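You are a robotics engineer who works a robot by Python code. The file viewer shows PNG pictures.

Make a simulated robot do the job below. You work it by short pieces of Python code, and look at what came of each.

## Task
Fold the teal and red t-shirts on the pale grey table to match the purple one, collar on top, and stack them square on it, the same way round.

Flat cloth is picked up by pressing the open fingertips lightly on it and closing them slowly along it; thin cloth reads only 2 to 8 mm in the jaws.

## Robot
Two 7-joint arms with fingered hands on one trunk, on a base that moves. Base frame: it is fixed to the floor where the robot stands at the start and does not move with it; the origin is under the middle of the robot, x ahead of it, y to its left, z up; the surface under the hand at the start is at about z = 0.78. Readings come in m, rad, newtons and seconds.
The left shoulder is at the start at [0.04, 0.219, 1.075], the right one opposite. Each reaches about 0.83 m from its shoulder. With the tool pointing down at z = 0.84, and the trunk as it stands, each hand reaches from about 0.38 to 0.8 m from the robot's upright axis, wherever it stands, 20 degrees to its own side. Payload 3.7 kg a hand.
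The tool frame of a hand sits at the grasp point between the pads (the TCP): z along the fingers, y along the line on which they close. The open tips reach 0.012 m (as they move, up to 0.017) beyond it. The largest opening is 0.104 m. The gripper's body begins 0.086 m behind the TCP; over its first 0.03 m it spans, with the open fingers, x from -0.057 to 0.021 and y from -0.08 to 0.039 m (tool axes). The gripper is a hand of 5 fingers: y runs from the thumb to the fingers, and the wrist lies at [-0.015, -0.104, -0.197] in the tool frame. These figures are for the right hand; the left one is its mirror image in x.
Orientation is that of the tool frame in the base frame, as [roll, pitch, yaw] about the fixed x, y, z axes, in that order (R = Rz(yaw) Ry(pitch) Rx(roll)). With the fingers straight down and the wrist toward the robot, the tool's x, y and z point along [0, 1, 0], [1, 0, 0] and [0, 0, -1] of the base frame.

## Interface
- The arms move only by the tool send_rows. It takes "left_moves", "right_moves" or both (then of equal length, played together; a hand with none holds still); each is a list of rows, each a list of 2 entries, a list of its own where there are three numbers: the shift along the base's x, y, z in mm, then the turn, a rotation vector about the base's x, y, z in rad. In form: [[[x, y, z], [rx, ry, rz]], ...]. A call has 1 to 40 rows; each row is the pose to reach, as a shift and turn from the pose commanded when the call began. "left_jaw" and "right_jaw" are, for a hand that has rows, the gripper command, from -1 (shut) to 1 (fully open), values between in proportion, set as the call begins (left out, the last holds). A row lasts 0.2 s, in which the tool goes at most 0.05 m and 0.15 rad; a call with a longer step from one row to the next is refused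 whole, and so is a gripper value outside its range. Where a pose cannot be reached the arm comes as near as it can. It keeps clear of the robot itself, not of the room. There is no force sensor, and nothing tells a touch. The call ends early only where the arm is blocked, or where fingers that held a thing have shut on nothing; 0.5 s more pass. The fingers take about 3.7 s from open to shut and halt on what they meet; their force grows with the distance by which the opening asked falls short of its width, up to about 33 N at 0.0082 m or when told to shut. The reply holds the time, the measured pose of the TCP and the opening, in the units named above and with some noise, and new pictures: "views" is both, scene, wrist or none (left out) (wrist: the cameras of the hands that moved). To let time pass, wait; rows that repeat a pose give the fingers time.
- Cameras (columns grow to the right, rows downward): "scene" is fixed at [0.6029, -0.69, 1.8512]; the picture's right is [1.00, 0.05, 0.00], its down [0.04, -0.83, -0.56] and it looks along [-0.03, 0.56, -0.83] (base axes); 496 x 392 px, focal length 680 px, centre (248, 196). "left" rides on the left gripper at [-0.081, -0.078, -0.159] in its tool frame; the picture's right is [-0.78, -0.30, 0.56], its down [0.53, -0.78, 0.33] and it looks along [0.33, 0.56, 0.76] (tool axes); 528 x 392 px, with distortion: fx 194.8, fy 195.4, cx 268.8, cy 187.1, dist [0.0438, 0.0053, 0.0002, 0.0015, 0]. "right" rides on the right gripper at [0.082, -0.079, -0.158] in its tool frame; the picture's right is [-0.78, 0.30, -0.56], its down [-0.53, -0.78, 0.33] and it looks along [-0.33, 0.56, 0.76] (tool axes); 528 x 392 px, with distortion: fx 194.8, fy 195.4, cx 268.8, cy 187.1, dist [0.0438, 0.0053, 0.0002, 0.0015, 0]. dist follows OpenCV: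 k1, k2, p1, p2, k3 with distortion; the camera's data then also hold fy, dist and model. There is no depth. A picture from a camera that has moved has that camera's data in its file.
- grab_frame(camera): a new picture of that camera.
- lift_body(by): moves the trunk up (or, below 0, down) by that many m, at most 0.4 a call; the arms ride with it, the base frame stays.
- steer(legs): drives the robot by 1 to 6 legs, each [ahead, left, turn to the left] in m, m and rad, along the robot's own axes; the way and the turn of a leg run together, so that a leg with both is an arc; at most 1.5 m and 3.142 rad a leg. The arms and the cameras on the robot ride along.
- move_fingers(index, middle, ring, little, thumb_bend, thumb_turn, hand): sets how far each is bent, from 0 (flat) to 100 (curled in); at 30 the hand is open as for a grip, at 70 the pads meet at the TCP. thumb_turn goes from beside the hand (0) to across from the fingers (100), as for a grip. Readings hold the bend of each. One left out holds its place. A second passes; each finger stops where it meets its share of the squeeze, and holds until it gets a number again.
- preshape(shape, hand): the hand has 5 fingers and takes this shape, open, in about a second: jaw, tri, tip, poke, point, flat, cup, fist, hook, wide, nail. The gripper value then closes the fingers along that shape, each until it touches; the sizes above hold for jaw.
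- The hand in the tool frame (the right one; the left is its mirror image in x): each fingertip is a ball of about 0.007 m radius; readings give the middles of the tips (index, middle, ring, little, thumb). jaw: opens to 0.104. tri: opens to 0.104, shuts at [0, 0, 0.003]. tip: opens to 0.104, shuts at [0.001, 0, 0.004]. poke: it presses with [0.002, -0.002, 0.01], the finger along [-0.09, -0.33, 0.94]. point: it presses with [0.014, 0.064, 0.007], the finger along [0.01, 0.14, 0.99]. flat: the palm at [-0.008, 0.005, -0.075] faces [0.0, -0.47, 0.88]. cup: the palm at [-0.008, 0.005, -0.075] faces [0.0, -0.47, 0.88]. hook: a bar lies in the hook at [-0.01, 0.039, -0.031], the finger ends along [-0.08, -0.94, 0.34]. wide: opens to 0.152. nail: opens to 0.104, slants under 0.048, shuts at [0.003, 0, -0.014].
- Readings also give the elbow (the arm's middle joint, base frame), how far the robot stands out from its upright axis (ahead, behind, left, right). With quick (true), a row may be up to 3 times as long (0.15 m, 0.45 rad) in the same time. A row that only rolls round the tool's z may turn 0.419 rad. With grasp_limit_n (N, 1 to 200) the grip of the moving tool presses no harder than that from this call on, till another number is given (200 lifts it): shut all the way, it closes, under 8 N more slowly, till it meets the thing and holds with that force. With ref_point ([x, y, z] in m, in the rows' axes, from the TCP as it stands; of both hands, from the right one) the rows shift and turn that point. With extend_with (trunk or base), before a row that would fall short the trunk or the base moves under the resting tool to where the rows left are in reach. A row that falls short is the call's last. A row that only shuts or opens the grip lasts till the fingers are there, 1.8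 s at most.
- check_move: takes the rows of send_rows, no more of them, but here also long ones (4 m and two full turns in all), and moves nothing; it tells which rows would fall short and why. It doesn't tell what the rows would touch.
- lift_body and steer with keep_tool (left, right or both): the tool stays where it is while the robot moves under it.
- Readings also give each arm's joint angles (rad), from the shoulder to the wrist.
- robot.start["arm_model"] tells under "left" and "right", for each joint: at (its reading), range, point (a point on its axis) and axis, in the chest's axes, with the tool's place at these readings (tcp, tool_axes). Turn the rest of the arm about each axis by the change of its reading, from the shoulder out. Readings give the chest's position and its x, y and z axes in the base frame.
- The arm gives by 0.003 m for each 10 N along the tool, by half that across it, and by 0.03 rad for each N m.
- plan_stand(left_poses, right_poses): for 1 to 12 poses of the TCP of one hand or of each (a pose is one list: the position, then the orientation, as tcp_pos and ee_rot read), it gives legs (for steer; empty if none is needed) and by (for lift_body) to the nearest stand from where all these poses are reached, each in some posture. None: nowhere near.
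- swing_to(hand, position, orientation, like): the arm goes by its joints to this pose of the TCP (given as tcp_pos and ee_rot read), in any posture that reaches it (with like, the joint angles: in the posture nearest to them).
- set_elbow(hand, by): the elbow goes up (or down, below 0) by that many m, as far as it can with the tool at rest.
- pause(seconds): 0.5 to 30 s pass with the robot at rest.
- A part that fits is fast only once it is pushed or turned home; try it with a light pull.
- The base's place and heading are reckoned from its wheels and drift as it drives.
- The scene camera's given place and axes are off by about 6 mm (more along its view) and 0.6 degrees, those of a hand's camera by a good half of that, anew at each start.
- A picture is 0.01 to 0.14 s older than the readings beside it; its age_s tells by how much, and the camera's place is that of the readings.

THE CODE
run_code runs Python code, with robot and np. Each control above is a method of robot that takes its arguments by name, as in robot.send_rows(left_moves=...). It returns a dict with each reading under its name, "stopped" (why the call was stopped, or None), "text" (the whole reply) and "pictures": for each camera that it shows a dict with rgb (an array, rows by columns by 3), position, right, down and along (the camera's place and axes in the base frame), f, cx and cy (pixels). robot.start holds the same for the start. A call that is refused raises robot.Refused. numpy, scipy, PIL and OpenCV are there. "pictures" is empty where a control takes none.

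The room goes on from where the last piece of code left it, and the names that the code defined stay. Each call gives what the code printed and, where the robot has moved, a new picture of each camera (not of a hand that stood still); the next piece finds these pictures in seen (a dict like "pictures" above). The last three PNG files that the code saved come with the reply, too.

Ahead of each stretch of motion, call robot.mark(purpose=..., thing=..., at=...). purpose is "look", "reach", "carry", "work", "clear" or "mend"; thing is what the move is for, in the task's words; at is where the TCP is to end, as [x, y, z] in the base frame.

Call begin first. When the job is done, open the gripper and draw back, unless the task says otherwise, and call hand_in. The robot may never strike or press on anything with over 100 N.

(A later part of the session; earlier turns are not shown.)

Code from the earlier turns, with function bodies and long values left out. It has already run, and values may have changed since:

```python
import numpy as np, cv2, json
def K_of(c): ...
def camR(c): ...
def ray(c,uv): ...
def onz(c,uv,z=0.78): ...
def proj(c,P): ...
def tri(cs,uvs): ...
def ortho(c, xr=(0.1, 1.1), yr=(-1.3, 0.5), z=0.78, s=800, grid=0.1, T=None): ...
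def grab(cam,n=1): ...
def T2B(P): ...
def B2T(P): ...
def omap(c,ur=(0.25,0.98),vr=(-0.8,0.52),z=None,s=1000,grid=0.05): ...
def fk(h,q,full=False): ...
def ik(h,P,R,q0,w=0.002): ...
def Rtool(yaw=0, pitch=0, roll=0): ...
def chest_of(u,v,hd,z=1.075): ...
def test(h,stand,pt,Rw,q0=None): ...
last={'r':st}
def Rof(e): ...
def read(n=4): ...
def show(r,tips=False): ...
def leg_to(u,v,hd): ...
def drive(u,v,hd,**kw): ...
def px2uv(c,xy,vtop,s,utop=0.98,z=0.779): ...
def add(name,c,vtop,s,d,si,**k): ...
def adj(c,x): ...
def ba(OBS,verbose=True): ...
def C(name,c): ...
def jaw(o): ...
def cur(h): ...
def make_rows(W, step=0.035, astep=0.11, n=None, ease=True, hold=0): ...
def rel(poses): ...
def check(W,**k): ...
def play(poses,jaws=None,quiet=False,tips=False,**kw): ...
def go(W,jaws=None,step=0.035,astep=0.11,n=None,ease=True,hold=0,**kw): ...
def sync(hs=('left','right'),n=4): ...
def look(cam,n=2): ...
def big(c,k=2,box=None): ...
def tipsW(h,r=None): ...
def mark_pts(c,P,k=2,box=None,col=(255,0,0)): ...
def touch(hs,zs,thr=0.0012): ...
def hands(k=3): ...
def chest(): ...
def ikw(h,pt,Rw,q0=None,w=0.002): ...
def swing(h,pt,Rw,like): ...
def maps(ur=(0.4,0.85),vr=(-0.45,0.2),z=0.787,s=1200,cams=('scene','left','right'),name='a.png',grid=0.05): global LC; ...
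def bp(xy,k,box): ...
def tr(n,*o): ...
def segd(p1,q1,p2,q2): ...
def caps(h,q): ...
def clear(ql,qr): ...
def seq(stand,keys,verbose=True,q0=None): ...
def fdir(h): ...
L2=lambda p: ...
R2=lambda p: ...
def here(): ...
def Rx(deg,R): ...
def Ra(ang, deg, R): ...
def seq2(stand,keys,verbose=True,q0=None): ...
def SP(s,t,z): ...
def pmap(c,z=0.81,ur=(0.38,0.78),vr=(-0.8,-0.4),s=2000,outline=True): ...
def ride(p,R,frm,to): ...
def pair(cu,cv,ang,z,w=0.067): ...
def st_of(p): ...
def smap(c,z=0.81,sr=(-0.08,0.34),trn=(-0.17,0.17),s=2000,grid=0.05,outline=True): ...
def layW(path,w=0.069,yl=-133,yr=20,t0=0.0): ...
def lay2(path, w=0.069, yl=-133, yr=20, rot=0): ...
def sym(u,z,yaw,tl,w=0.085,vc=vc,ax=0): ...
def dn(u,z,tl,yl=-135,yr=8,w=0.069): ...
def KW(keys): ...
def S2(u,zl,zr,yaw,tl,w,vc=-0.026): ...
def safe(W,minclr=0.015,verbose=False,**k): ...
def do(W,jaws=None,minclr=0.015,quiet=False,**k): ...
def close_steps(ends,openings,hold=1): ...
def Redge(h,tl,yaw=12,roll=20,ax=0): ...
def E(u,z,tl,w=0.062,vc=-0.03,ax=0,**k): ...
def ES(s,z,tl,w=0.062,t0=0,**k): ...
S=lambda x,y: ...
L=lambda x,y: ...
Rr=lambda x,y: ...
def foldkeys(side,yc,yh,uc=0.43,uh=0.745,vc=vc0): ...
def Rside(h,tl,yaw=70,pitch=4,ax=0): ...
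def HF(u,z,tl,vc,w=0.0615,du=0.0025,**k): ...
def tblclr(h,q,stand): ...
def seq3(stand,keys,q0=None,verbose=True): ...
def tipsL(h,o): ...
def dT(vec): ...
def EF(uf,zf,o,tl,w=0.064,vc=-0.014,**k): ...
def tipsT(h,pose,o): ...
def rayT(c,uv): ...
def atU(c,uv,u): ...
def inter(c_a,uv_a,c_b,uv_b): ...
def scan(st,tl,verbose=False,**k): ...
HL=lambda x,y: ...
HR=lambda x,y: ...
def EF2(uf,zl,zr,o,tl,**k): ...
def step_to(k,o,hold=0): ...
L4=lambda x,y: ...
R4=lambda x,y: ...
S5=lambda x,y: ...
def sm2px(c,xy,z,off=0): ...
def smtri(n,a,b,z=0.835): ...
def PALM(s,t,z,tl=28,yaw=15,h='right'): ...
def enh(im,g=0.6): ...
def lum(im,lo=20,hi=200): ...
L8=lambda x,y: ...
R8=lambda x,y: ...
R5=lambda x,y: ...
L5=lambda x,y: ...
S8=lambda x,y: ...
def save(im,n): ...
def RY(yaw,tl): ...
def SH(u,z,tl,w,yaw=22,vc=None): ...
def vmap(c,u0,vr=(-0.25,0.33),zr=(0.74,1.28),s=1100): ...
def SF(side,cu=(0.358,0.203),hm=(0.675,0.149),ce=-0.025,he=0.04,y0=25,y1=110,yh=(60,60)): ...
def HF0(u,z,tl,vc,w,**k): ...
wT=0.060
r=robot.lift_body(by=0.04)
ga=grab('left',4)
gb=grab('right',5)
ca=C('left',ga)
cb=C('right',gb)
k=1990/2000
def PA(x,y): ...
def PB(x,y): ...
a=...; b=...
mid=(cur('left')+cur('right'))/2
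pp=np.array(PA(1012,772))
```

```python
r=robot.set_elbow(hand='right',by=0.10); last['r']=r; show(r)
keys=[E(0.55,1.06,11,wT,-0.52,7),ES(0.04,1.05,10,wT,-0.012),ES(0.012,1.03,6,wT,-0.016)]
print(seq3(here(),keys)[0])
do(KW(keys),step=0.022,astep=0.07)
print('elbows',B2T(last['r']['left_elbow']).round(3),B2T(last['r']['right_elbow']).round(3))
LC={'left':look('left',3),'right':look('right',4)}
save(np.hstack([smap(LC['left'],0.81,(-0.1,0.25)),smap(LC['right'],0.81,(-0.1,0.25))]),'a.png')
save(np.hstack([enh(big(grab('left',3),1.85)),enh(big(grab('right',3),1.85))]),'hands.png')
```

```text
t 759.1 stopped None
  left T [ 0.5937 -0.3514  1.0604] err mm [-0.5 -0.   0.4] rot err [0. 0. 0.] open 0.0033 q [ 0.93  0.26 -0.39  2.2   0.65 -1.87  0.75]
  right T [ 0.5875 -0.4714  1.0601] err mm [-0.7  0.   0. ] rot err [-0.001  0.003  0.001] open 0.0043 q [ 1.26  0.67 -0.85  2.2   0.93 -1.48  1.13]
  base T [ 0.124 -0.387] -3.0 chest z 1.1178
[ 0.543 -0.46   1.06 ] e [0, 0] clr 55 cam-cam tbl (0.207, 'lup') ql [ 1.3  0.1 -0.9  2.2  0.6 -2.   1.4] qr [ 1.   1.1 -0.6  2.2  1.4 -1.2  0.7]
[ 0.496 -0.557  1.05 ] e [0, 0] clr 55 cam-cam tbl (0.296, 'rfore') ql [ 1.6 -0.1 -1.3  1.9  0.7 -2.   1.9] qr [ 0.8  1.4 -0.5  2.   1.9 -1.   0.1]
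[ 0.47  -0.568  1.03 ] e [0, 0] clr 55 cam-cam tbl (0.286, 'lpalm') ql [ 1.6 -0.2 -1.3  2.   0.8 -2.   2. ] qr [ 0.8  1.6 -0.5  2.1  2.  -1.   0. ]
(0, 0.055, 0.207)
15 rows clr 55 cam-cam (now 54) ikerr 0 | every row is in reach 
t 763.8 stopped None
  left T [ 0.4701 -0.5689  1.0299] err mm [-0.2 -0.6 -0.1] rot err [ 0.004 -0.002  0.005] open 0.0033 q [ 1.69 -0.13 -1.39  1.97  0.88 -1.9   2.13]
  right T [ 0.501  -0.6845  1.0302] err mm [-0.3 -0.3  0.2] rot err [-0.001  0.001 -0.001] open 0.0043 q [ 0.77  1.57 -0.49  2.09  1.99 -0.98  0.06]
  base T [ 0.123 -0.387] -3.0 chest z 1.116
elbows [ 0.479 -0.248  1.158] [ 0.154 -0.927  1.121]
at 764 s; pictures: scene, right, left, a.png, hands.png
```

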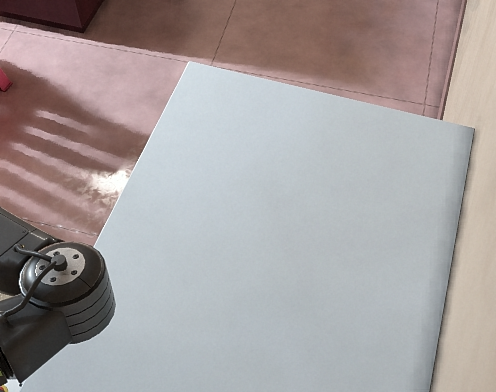

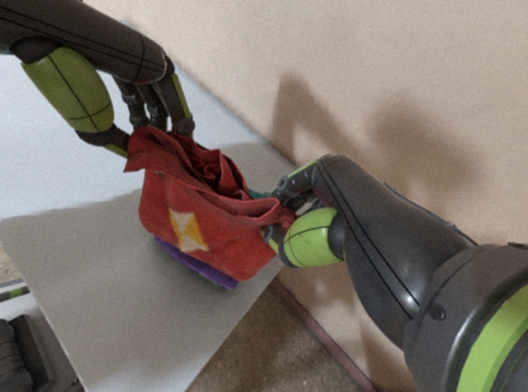

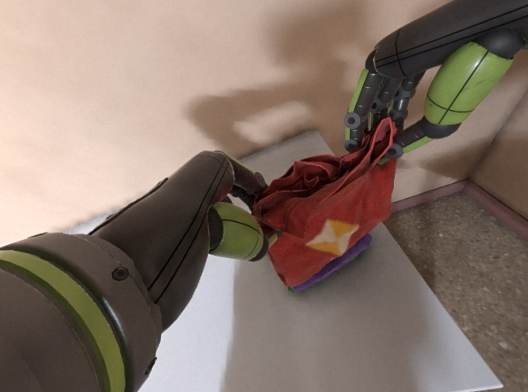

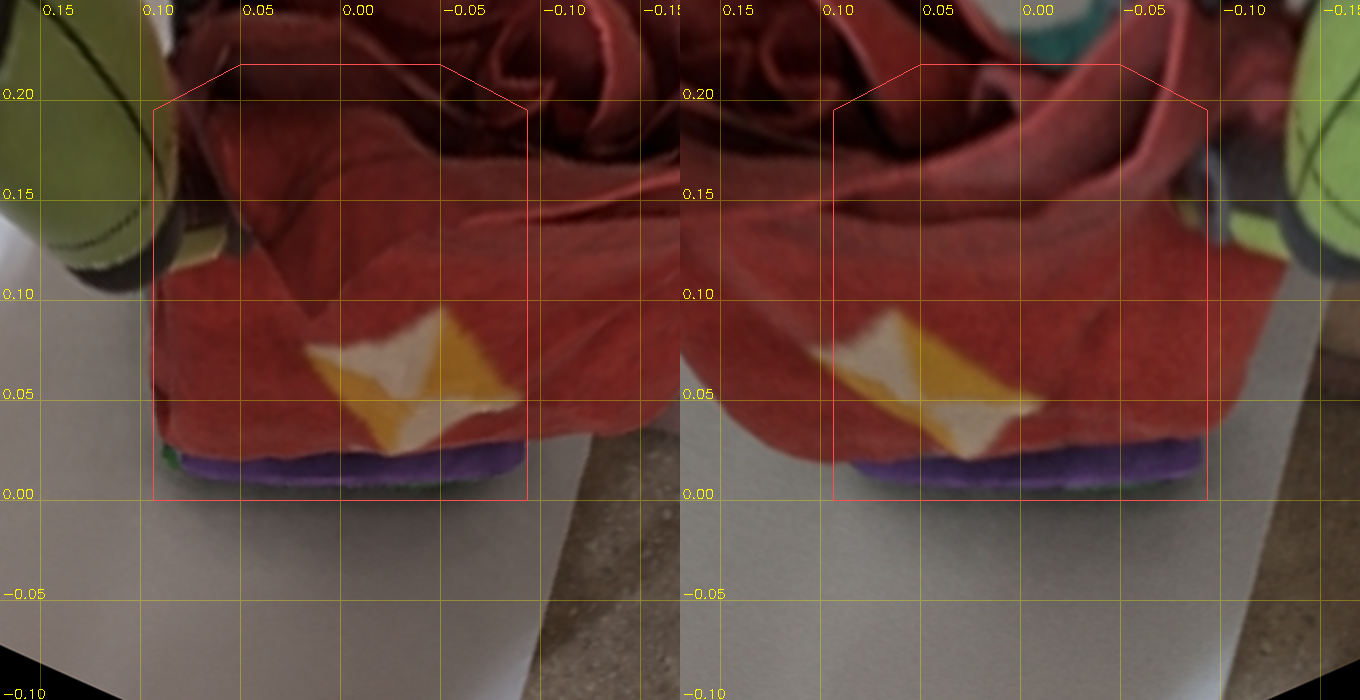

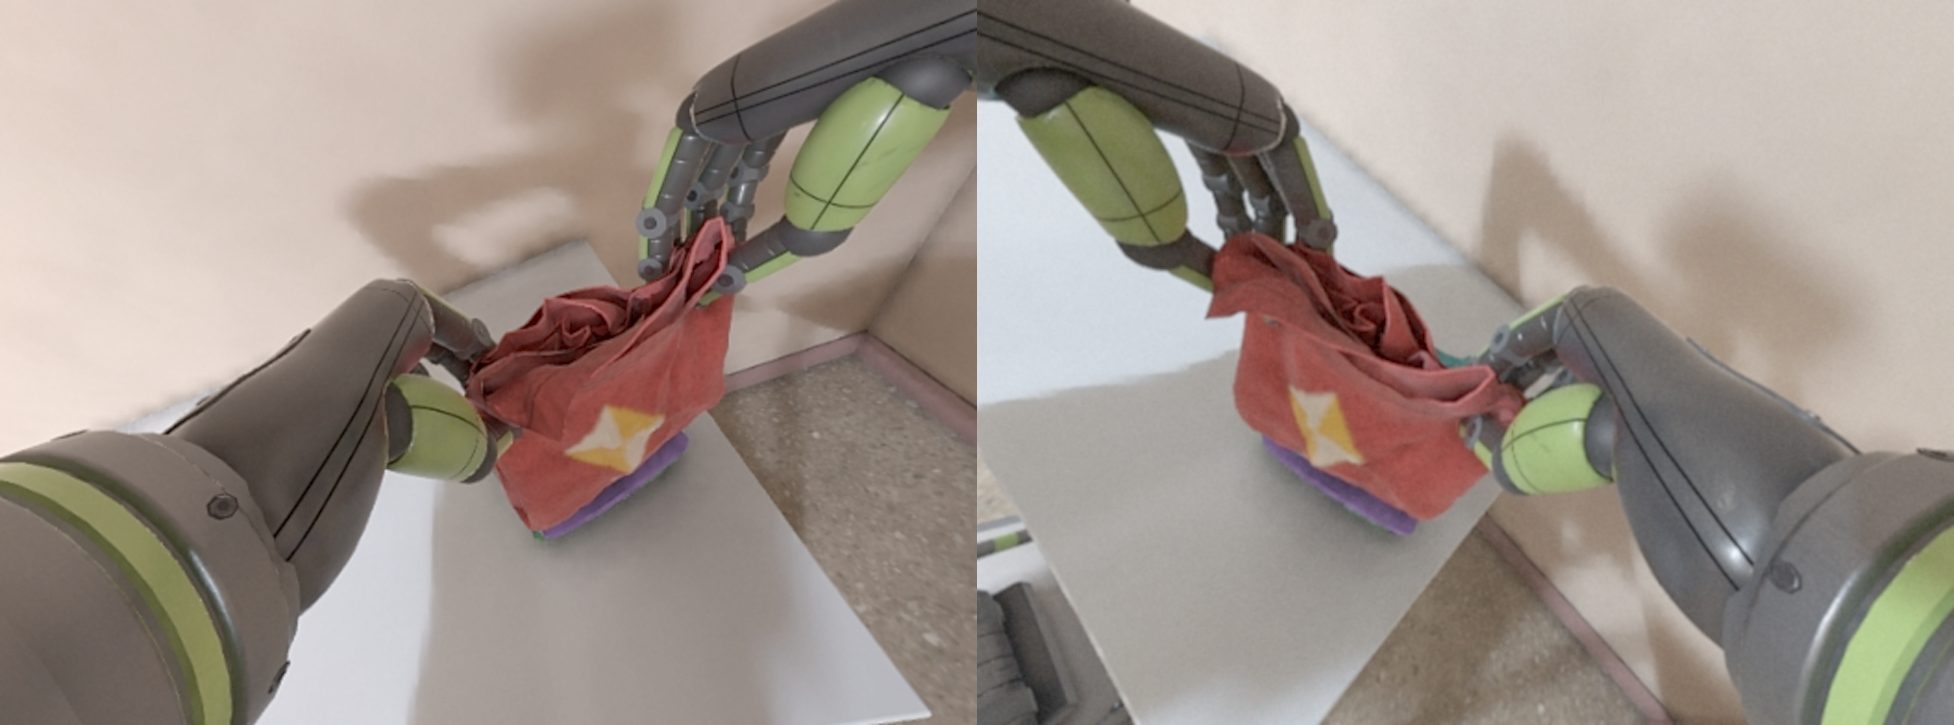

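```python
keys=[ES(0.014,0.988,2,wT,-0.016),ES(0.049,0.968,-7,wT,-0.014),ES(0.090,0.935,-18,wT,-0.012),ES(0.122,0.905,-27,wT,-0.010)]
print(seq3(here(),keys)[0])
do(KW(keys),step=0.016,astep=0.06)
LC={'left':look('left',3),'right':look('right',4)}
save(np.hstack([smap(LC['left'],0.85,(-0.1,0.3)),smap(LC['right'],0.85,(-0.1,0.3))]),'a.png')
save(np.hstack([enh(big(grab('left',3),3,(180,90,500,392))),enh(big(grab('right',3),3,(30,90,350,392)))]),'hands.png')
```

```text
[ 0.472 -0.568  0.988] e [0, 0] clr 55 cam-cam tbl (0.244, 'lpalm') ql [ 1.6 -0.1 -1.5  2.   0.8 -1.8  2.1] qr [ 0.7  1.5 -0.6  2.1  1.9 -1.   0. ]
[ 0.505 -0.557  0.968] e [0, 0] clr 55 cam-cam tbl (0.224, 'lpalm') ql [ 1.5  0.  -1.4  1.9  0.9 -1.7  2. ] qr [ 0.9  1.2 -0.7  1.9  1.7 -1.3  0.2]
[ 0.544 -0.544  0.935] e [0, 0] clr 55 cam-cam tbl (0.188, 'lpalm') ql [ 1.4  0.1 -1.4  1.8  1.  -1.5  1.9] qr [ 1.1  1.  -0.8  1.7  1.6 -1.5  0.2]
[ 0.575 -0.534  0.905] e [0, 0] clr 55 cam-cam tbl (0.153, 'lpalm') ql [ 1.3  0.2 -1.3  1.6  1.1 -1.4  1.7] qr [ 1.1  0.8 -0.9  1.4  1.6 -1.6  0.2]
(0, 0.055, 0.153)
15 rows clr 55 cam-cam (now 54) ikerr 0 | every row is in reach 
t 767.5 stopped None
  left T [ 0.5747 -0.5344  0.9052] err mm [-0.1 -0.7  0.2] rot err [ 0.    -0.     0.001] open 0.003 q [ 1.49  0.19 -1.51  1.62  1.21 -1.26  1.79]
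  right T [ 0.6052 -0.6488  0.9054] err mm [-0.6  0.9  0.4] rot err [ 0.002  0.002 -0.002] open 0.0036 q [ 1.1   0.8  -0.84  1.42  1.55 -1.61  0.2 ]
  base T [ 0.123 -0.387] -3.0 chest z 1.1157
at 770 s; pictures: scene, right, left, a.png, hands.png
```

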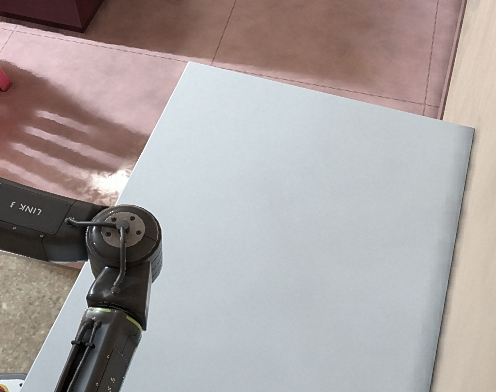

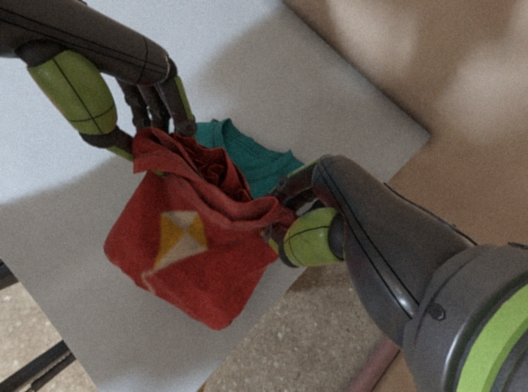

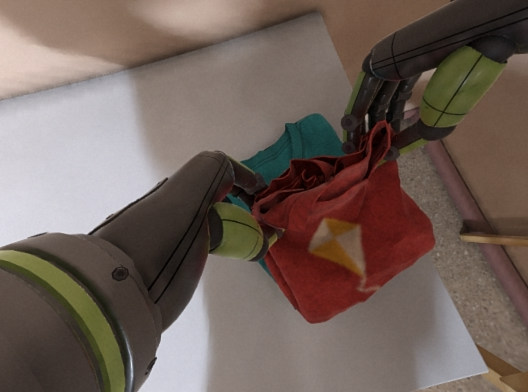

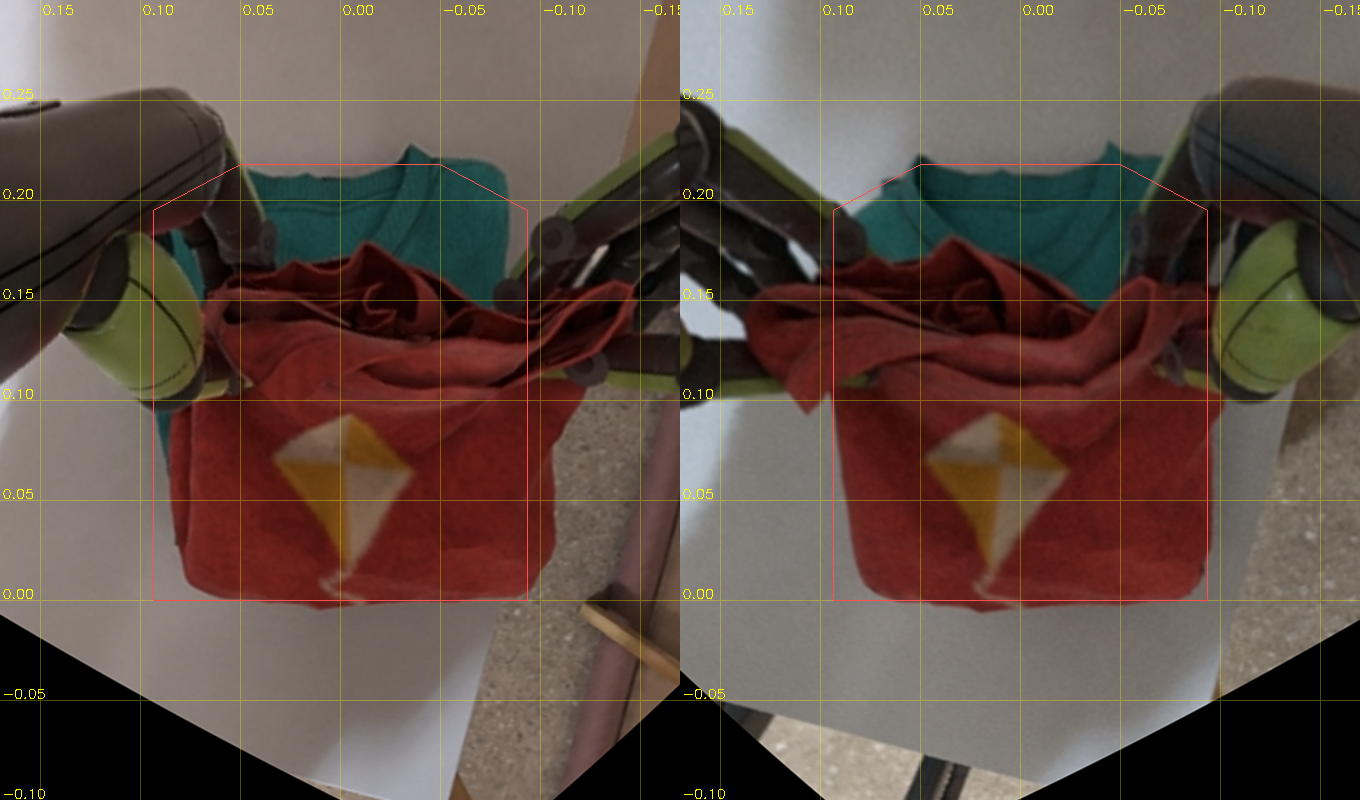

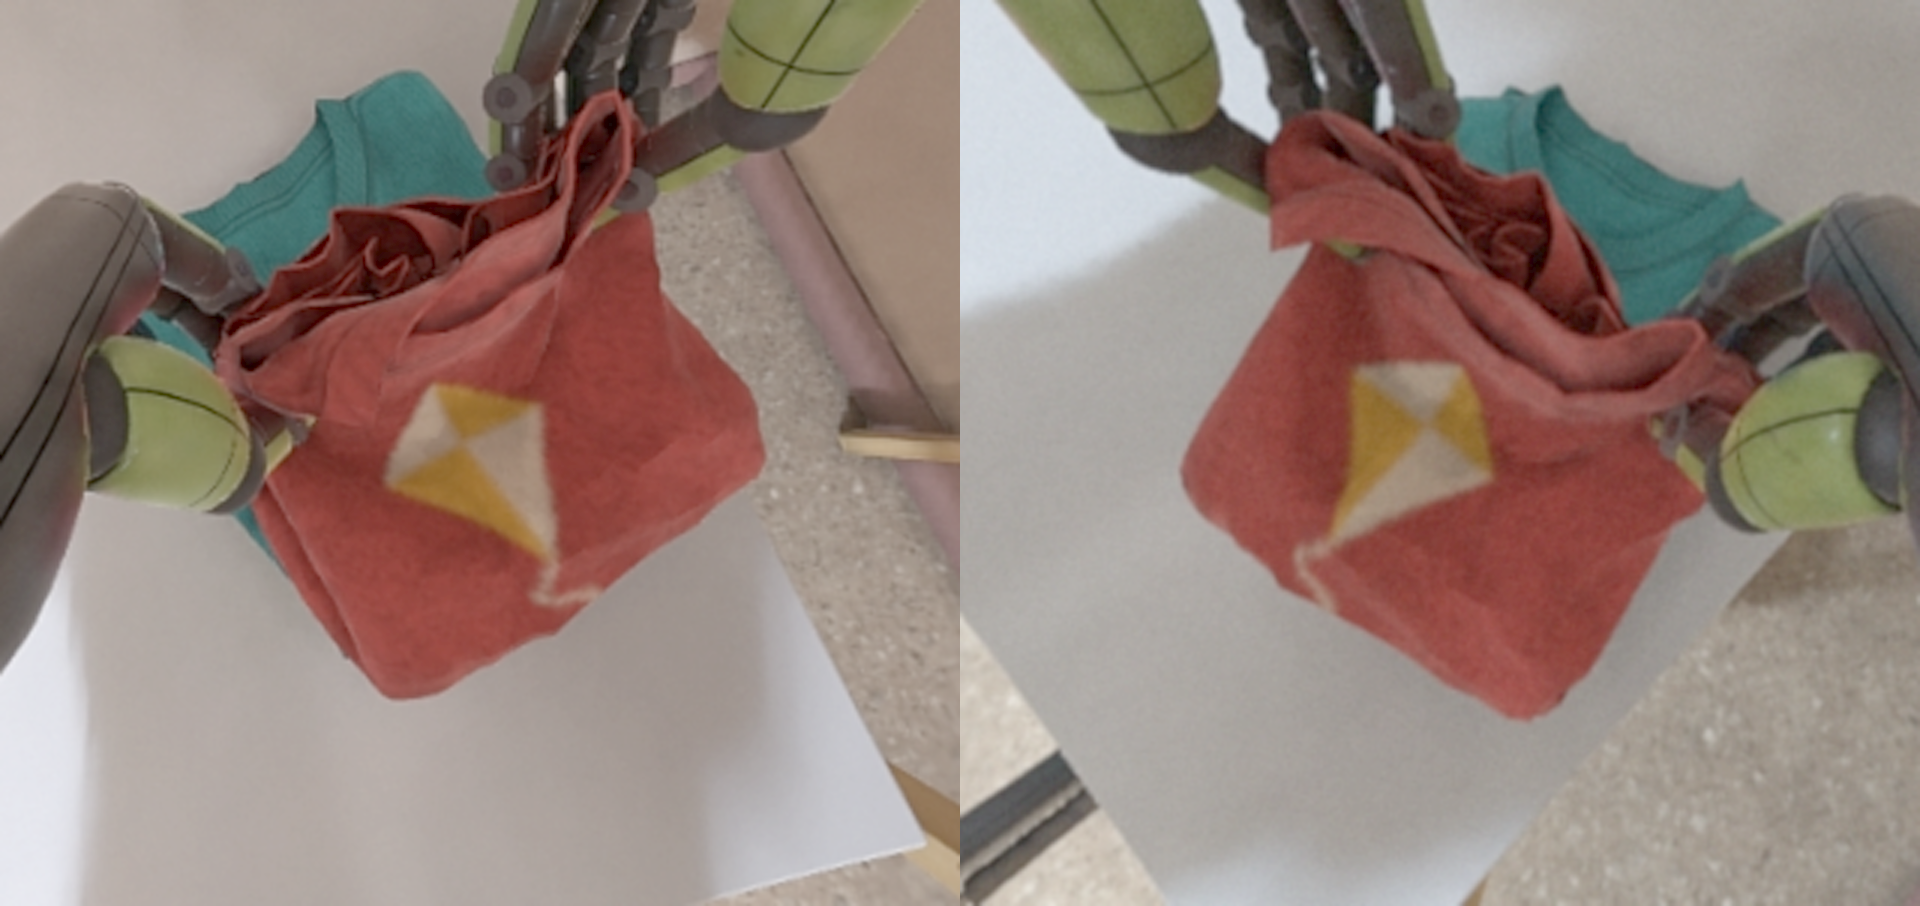

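```python
keys=[ES(0.145,0.890,-32,wT,-0.006),ES(0.161,0.880,-35,wT,-0.004)]
do(KW(keys),step=0.010,astep=0.05)
LC={'left':look('left',3),'right':look('right',4)}
save(np.hstack([smap(LC['left'],0.86,(-0.06,0.3)),smap(LC['right'],0.86,(-0.06,0.3))]),'a.png')
save(np.hstack([enh(big(grab('left',3),3,(180,90,500,392))),enh(big(grab('right',3),3,(30,90,350,392)))]),'hands.png')
print([st_of(p).round(3).tolist() for p in B2T(tipsW('left'))])
```

```text
6 rows clr 55 cam-cam (now 53) ikerr 0 | every row is in reach 
t 775.2 stopped None
  left T [ 0.6101 -0.5184  0.8802] err mm [-0.8 -0.7  0.2] rot err [ 0.001 -0.002  0.001] open 0.003 q [ 1.42  0.2  -1.47  1.41  1.35 -1.21  1.56]
  right T [ 0.6418 -0.6334  0.8805] err mm [-0.1  0.2  0.5] rot err [ 0.    -0.003  0.001] open 0.0036 q [ 1.2   0.59 -0.92  1.07  1.49 -1.68  0.11]
  base T [ 0.123 -0.387] -3.0 chest z 1.1157
[[0.168, 0.044, 0.872], [0.166, 0.059, 0.868], [0.162, 0.081, 0.868], [0.171, 0.097, 0.869], [0.157, 0.054, 0.883]]
at 778 s; pictures: scene, right, left, a.png, hands.png
```

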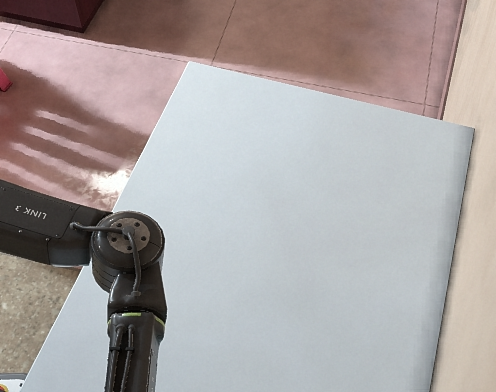

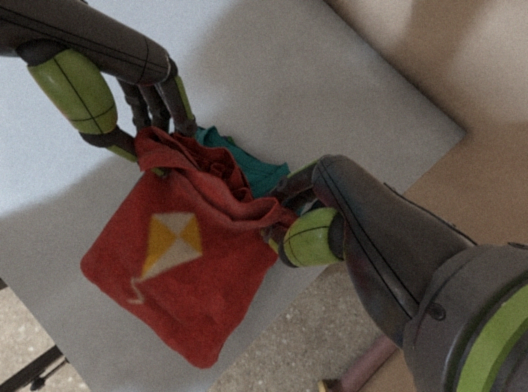

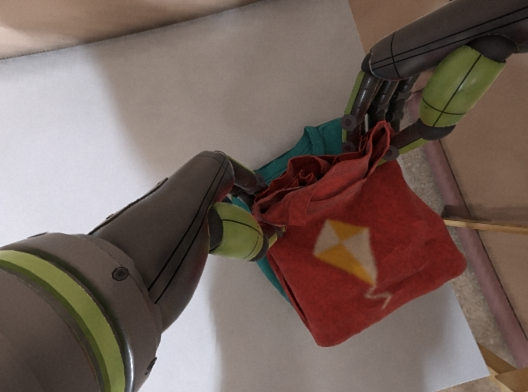

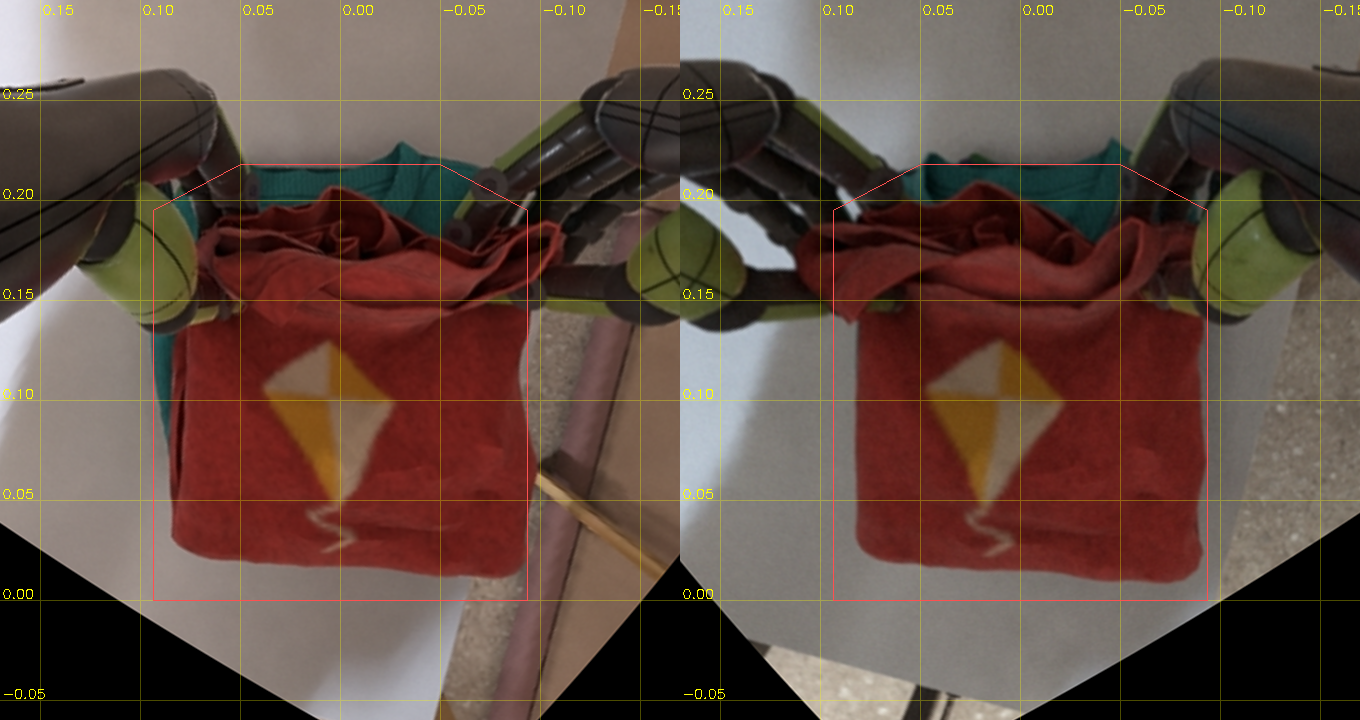

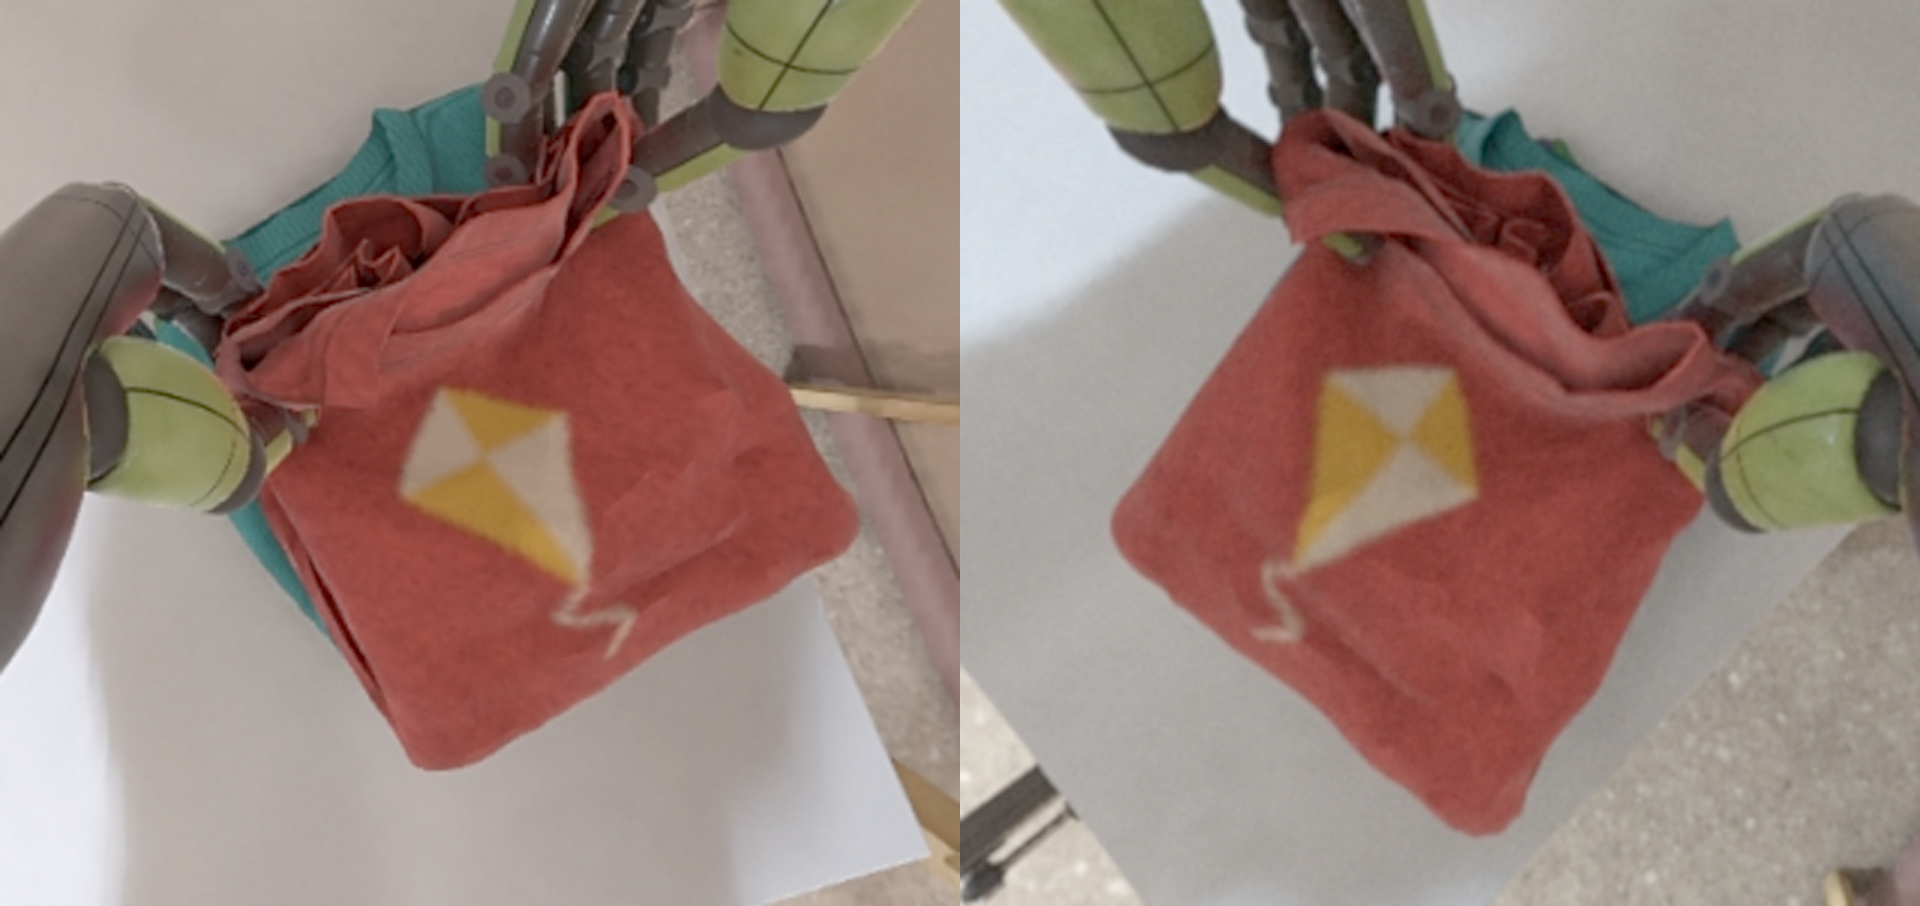

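```python
def ES2(s,z,tl,t0=-0.004,ds=0.004): return [ES(s,z,tl,wT,t0)[0],ES(s+ds,z,tl,wT,t0)[1]]
do(KW([ES2(0.162,0.878,-35)]),n=1)
robot.mark(purpose='clear',thing='red t-shirt',at=T2B(tuple(SP(0.225,0.055,0.93)[:2])+(0.93,)).tolist())
step_to(ES2(0.163,0.880,-35),0.018)
step_to(ES2(0.166,0.885,-35),0.036)
keys=[ES2(0.20,0.886,-33,ds=0.002),ES2(0.229,0.886,-30,ds=0)]
print(seq3(here(),keys)[0])
do(KW(keys),step=0.010,astep=0.05)
LC={'left':look('left',3),'right':look('right',4)}
save(np.hstack([smap(LC['left'],0.865,(-0.06,0.3)),smap(LC['right'],0.865,(-0.06,0.3))]),'a.png')
save(np.hstack([enh(big(grab('left',3),3,(200,90,520,392))),enh(big(grab('right',3),3,(10,90,330,392)))]),'hands.png')
```

```text
1 rows clr 55 cam-cam (now 54) ikerr 0 | every row is in reach 
t 781.8 stopped None
  left T [ 0.6115 -0.5176  0.8782] err mm [-0.4 -0.1  0.2] rot err [ 0.002 -0.003 -0.001] open 0.003 q [ 1.42  0.2  -1.47  1.4   1.35 -1.21  1.55]
  right T [ 0.6468 -0.6318  0.878 ] err mm [-0.   0.5  0. ] rot err [ 0.    -0.003  0.001] open 0.0036 q [ 1.21  0.58 -0.93  1.04  1.48 -1.68  0.09]
  base T [ 0.123 -0.387] -3.0 chest z 1.1157
0.018 0.0149 0.0149 [[0.625, 0.871], [0.621, 0.865], [0.598, 0.885]] [[0.656, 0.872], [0.659, 0.865], [0.634, 0.885]] None
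0.036 0.0347 0.0347 [[0.636, 0.871], [0.633, 0.865], [0.591, 0.895]] [[0.665, 0.872], [0.669, 0.865], [0.63, 0.896]] None
[ 0.649 -0.507  0.886] e [0, 0] clr 55 cam-cam tbl (0.13, 'lpalm') ql [ 1.4  0.2 -1.5  1.2  1.4 -1.2  1.4] qr [ 1.3  0.5 -0.9  0.8  1.4 -1.6 -0. ]
[ 0.677 -0.5    0.886] e [0, 0] clr 55 cam-cam tbl (0.132, 'lpalm') ql [ 1.4  0.2 -1.5  1.2  1.4 -1.2  1.3] qr [ 1.3  0.4 -0.9  0.6  1.4 -1.6 -0.1]
(0, 0.055, 0.13)
8 rows clr 55 cam-cam (now 54) ikerr 0 | every row is in reach 
t 786.5 stopped None
  left T [ 0.6765 -0.5009  0.8862] err mm [-0.  -1.   0.2] rot err [-0.001  0.002 -0.004] open 0.035 q [ 1.45  0.17 -1.46  1.19  1.37 -1.17  1.35]
  right T [ 0.7073 -0.6147  0.8867] err mm [-0.3  1.1  0.7] rot err [0.001 0.002 0.003] open 0.0353 q [ 1.34  0.38 -0.94  0.65  1.42 -1.6  -0.1 ]
  base T [ 0.123 -0.387] -3.0 chest z 1.1171
at 787 s; pictures: scene, right, left, a.png, hands.png
```

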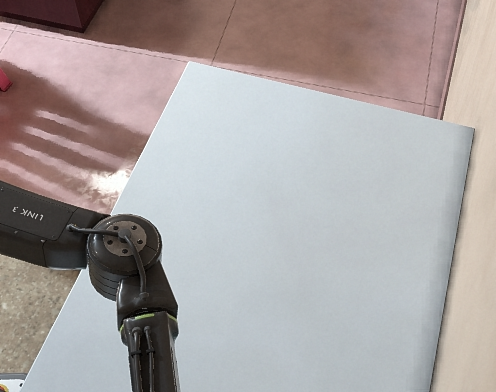

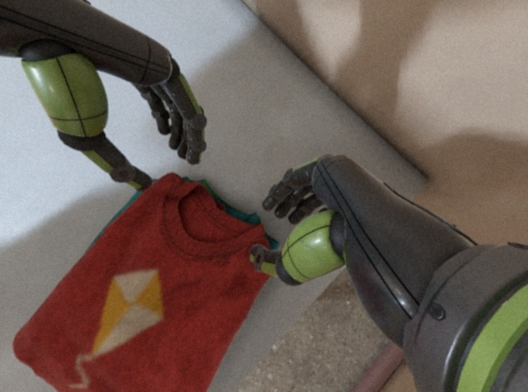

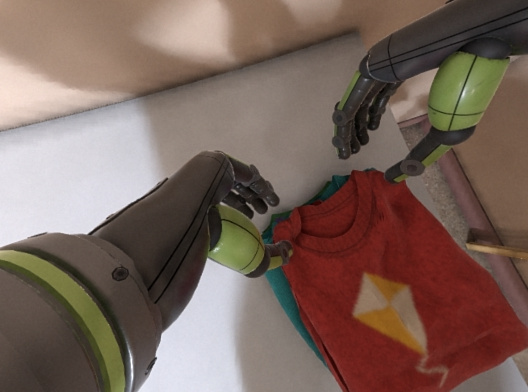

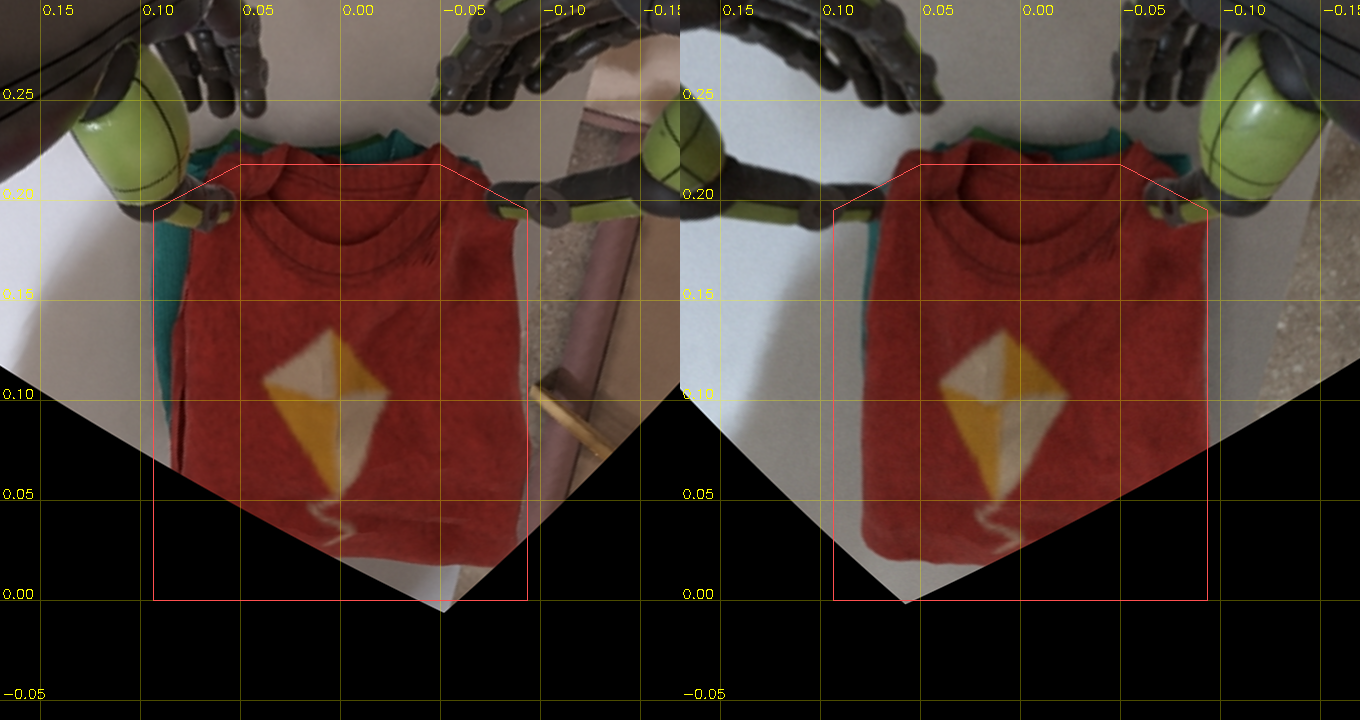

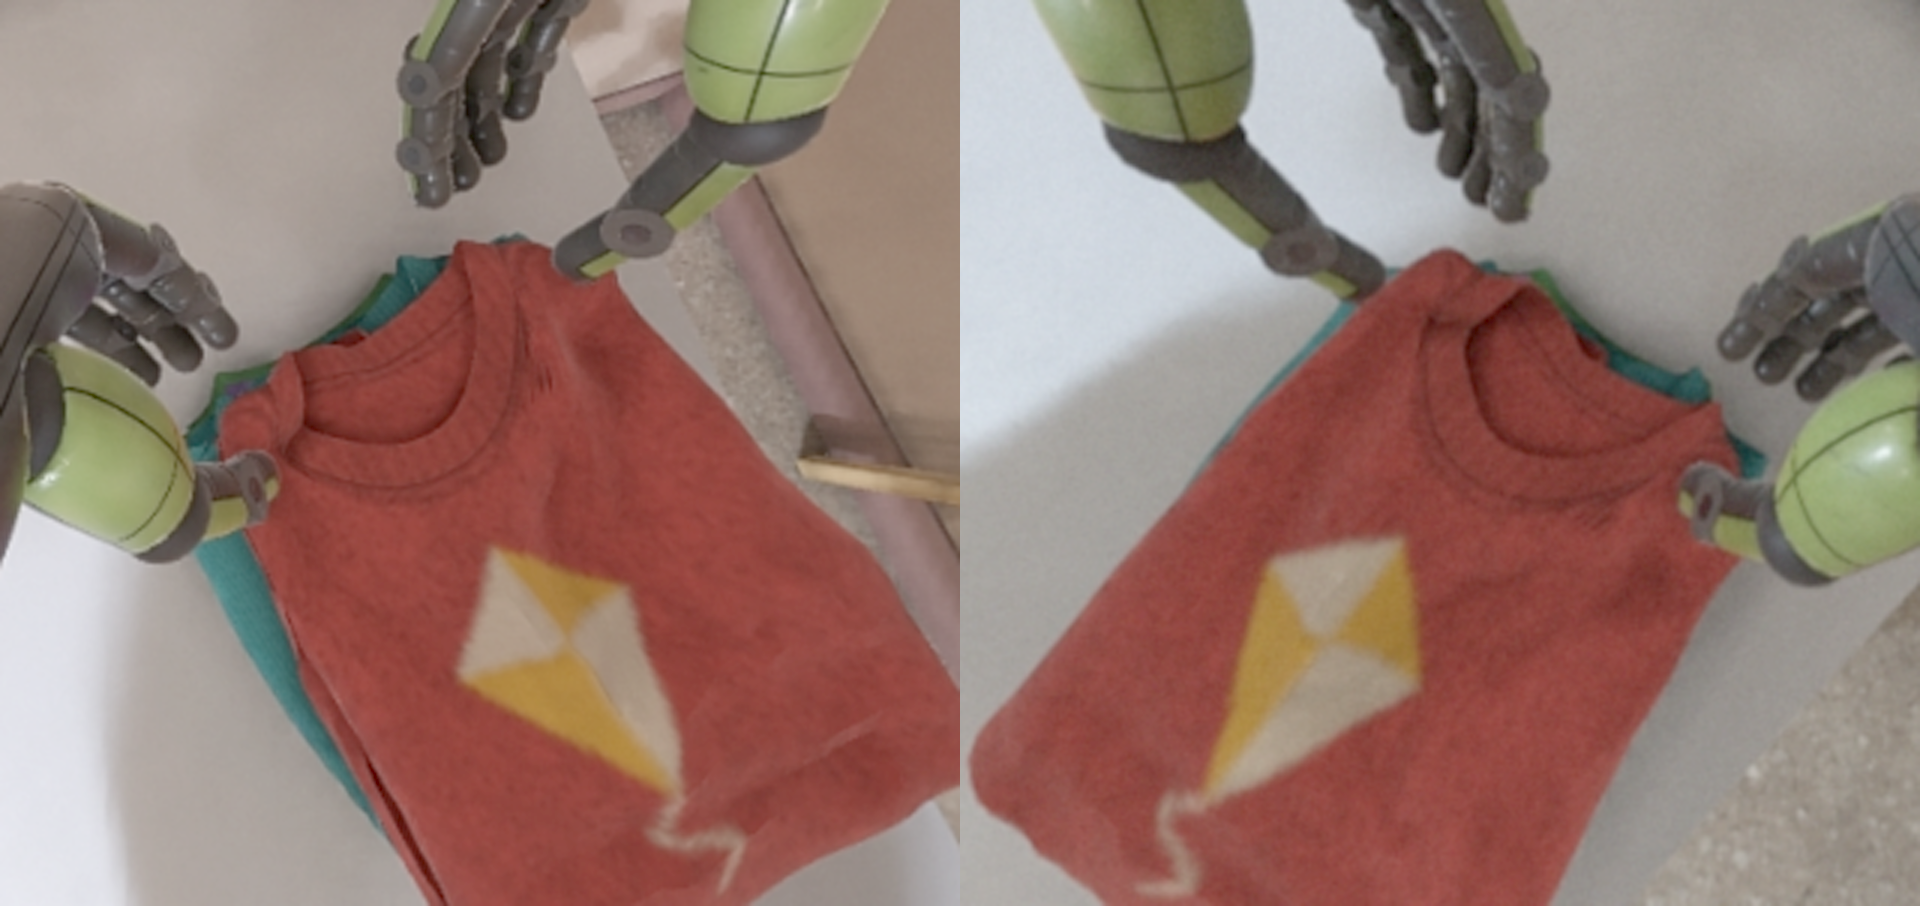

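```python
print(here(),st_of(cur('left')),st_of(cur('right')),last['r']['left_opening'],last['r']['right_opening'])
print([st_of(p).round(3).tolist() for p in B2T(tipsW('left'))]); print([st_of(p).round(3).tolist() for p in B2T(tipsW('right'))])
LC={'left':look('left',3),'right':look('right',4)}
save(np.hstack([smap(LC['left'],0.865,(-0.06,0.3)),smap(LC['right'],0.865,(-0.06,0.3))]),'a.png')
up=[ES(0.230,0.935,-22,wT,-0.004),ES(0.16,0.995,-5,wT+0.004,-0.004),ES(0.07,1.015,8,wT+0.008,-0.004)]
print(seq3(here(),up)[0])
```

```text
(np.float64(0.12349689865382228), np.float64(-0.3867135968942488), np.float64(-2.9908747671078504), 1.1171) [0.229 0.056 0.886] [ 0.229 -0.064  0.886] 0.035 0.0353
[[0.249, 0.043, 0.875], [0.25, 0.059, 0.869], [0.253, 0.075, 0.863], [0.259, 0.093, 0.868], [0.204, 0.059, 0.894]]
[[0.248, -0.05, 0.875], [0.248, -0.067, 0.868], [0.253, -0.084, 0.865], [0.259, -0.102, 0.868], [0.204, -0.066, 0.896]]
[ 0.677 -0.5    0.935] e [0, 0] clr 55 cam-cam tbl (0.186, 'lpalm') ql [ 1.5  0.2 -1.5  1.3  1.3 -1.2  1.4] qr [ 1.3  0.5 -0.9  0.9  1.4 -1.6 -0. ]
[ 0.609 -0.514  0.995] e [0, 0] clr 63 cam-cam tbl (0.211, 'rup') ql [ 1.7  0.2 -1.5  1.7  1.  -1.4  1.8] qr [ 1.1  0.8 -0.7  1.5  1.5 -1.4  0.1]
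[ 0.521 -0.534  1.015] e [0, 0] clr 71 cam-cam tbl (0.254, 'rup') ql [ 1.8  0.  -1.5  2.   0.9 -1.7  2.1] qr [ 0.8  1.3 -0.5  2.   1.8 -1.1  0.1]
(0, 0.055, 0.186)
at 787 s; pictures: a.png
```

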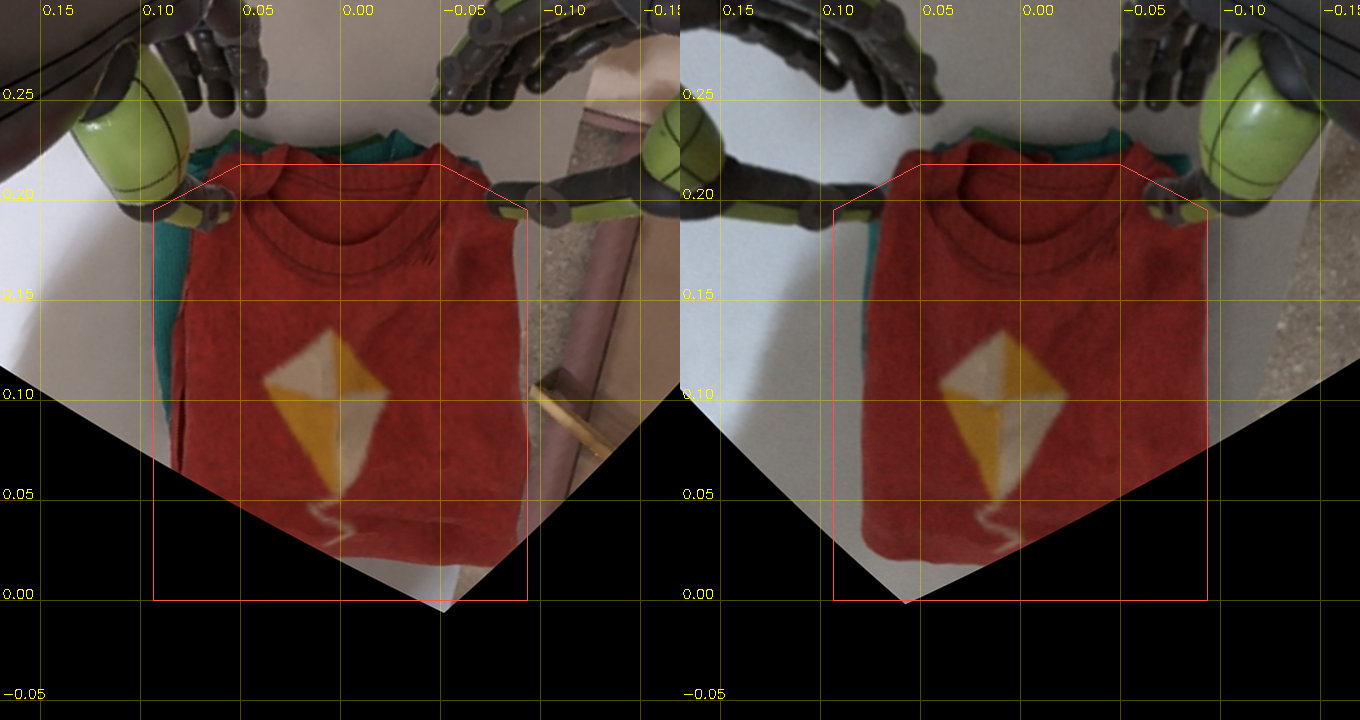

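```python
up=[ES(0.252,0.888,-25,wT+0.003,-0.004),ES(0.250,0.94,-18,wT+0.004,-0.004),ES(0.17,0.998,-4,wT+0.005,-0.004),ES(0.07,1.018,8,wT+0.008,-0.004)]
print(seq3(here(),up)[0])
robot.mark(purpose='clear',thing='red t-shirt',at=T2B(up[-1][0][0]).tolist())
do(KW(up),step=0.022,astep=0.08)
LC={'left':look('left',3),'right':look('right',4)}
save(np.hstack([smap(LC['left'],0.865,(-0.06,0.3)),smap(LC['right'],0.865,(-0.06,0.3))]),'a.png')
save(np.hstack([enh(big(grab('left',3),1.85)),enh(big(grab('right',3),1.85))]),'hands.png')
```

```text
[ 0.698 -0.491  0.888] e [0, 0] clr 61 cam-cam tbl (0.138, 'lpalm') ql [ 1.5  0.2 -1.5  1.1  1.3 -1.1  1.3] qr [ 1.4  0.3 -0.9  0.5  1.4 -1.5 -0.2]
[ 0.696 -0.49   0.94 ] e [0, 0] clr 63 cam-cam tbl (0.193, 'lpalm') ql [ 1.6  0.2 -1.5  1.3  1.2 -1.2  1.4] qr [ 1.4  0.5 -0.9  0.8  1.4 -1.5 -0.1]
[ 0.618 -0.511  0.998] e [0, 0] clr 65 cam-cam tbl (0.214, 'rup') ql [ 1.7  0.2 -1.5  1.7  1.  -1.4  1.8] qr [ 1.2  0.8 -0.7  1.5  1.5 -1.4  0.1]
[ 0.521 -0.534  1.018] e [0, 0] clr 71 cam-cam tbl (0.258, 'rfore') ql [ 1.8  0.  -1.5  2.   0.9 -1.7  2.1] qr [ 0.9  1.3 -0.6  2.   1.8 -1.1  0.1]
(0, 0.061, 0.138)
16 rows clr 57 cam-cam (now 53) ikerr 0 | every row is in reach 
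t 790.3 stopped None
  left T [ 0.5216 -0.5343  1.0177] err mm [ 0.6 -0.5 -0.3] rot err [-0.002  0.002  0.002] open 0.035 q [ 1.82  0.05 -1.56  2.01  0.92 -1.66  2.14]
  right T [ 0.5561 -0.6646  1.0182] err mm [-0.1  0.6  0.2] rot err [-0.003 -0.001 -0.001] open 0.0353 q [ 0.83  1.28 -0.5   1.99  1.74 -1.1   0.15]
  base T [ 0.123 -0.387] -3.0 chest z 1.1169
at 790 s; pictures: scene, right, left, a.png, hands.png
```

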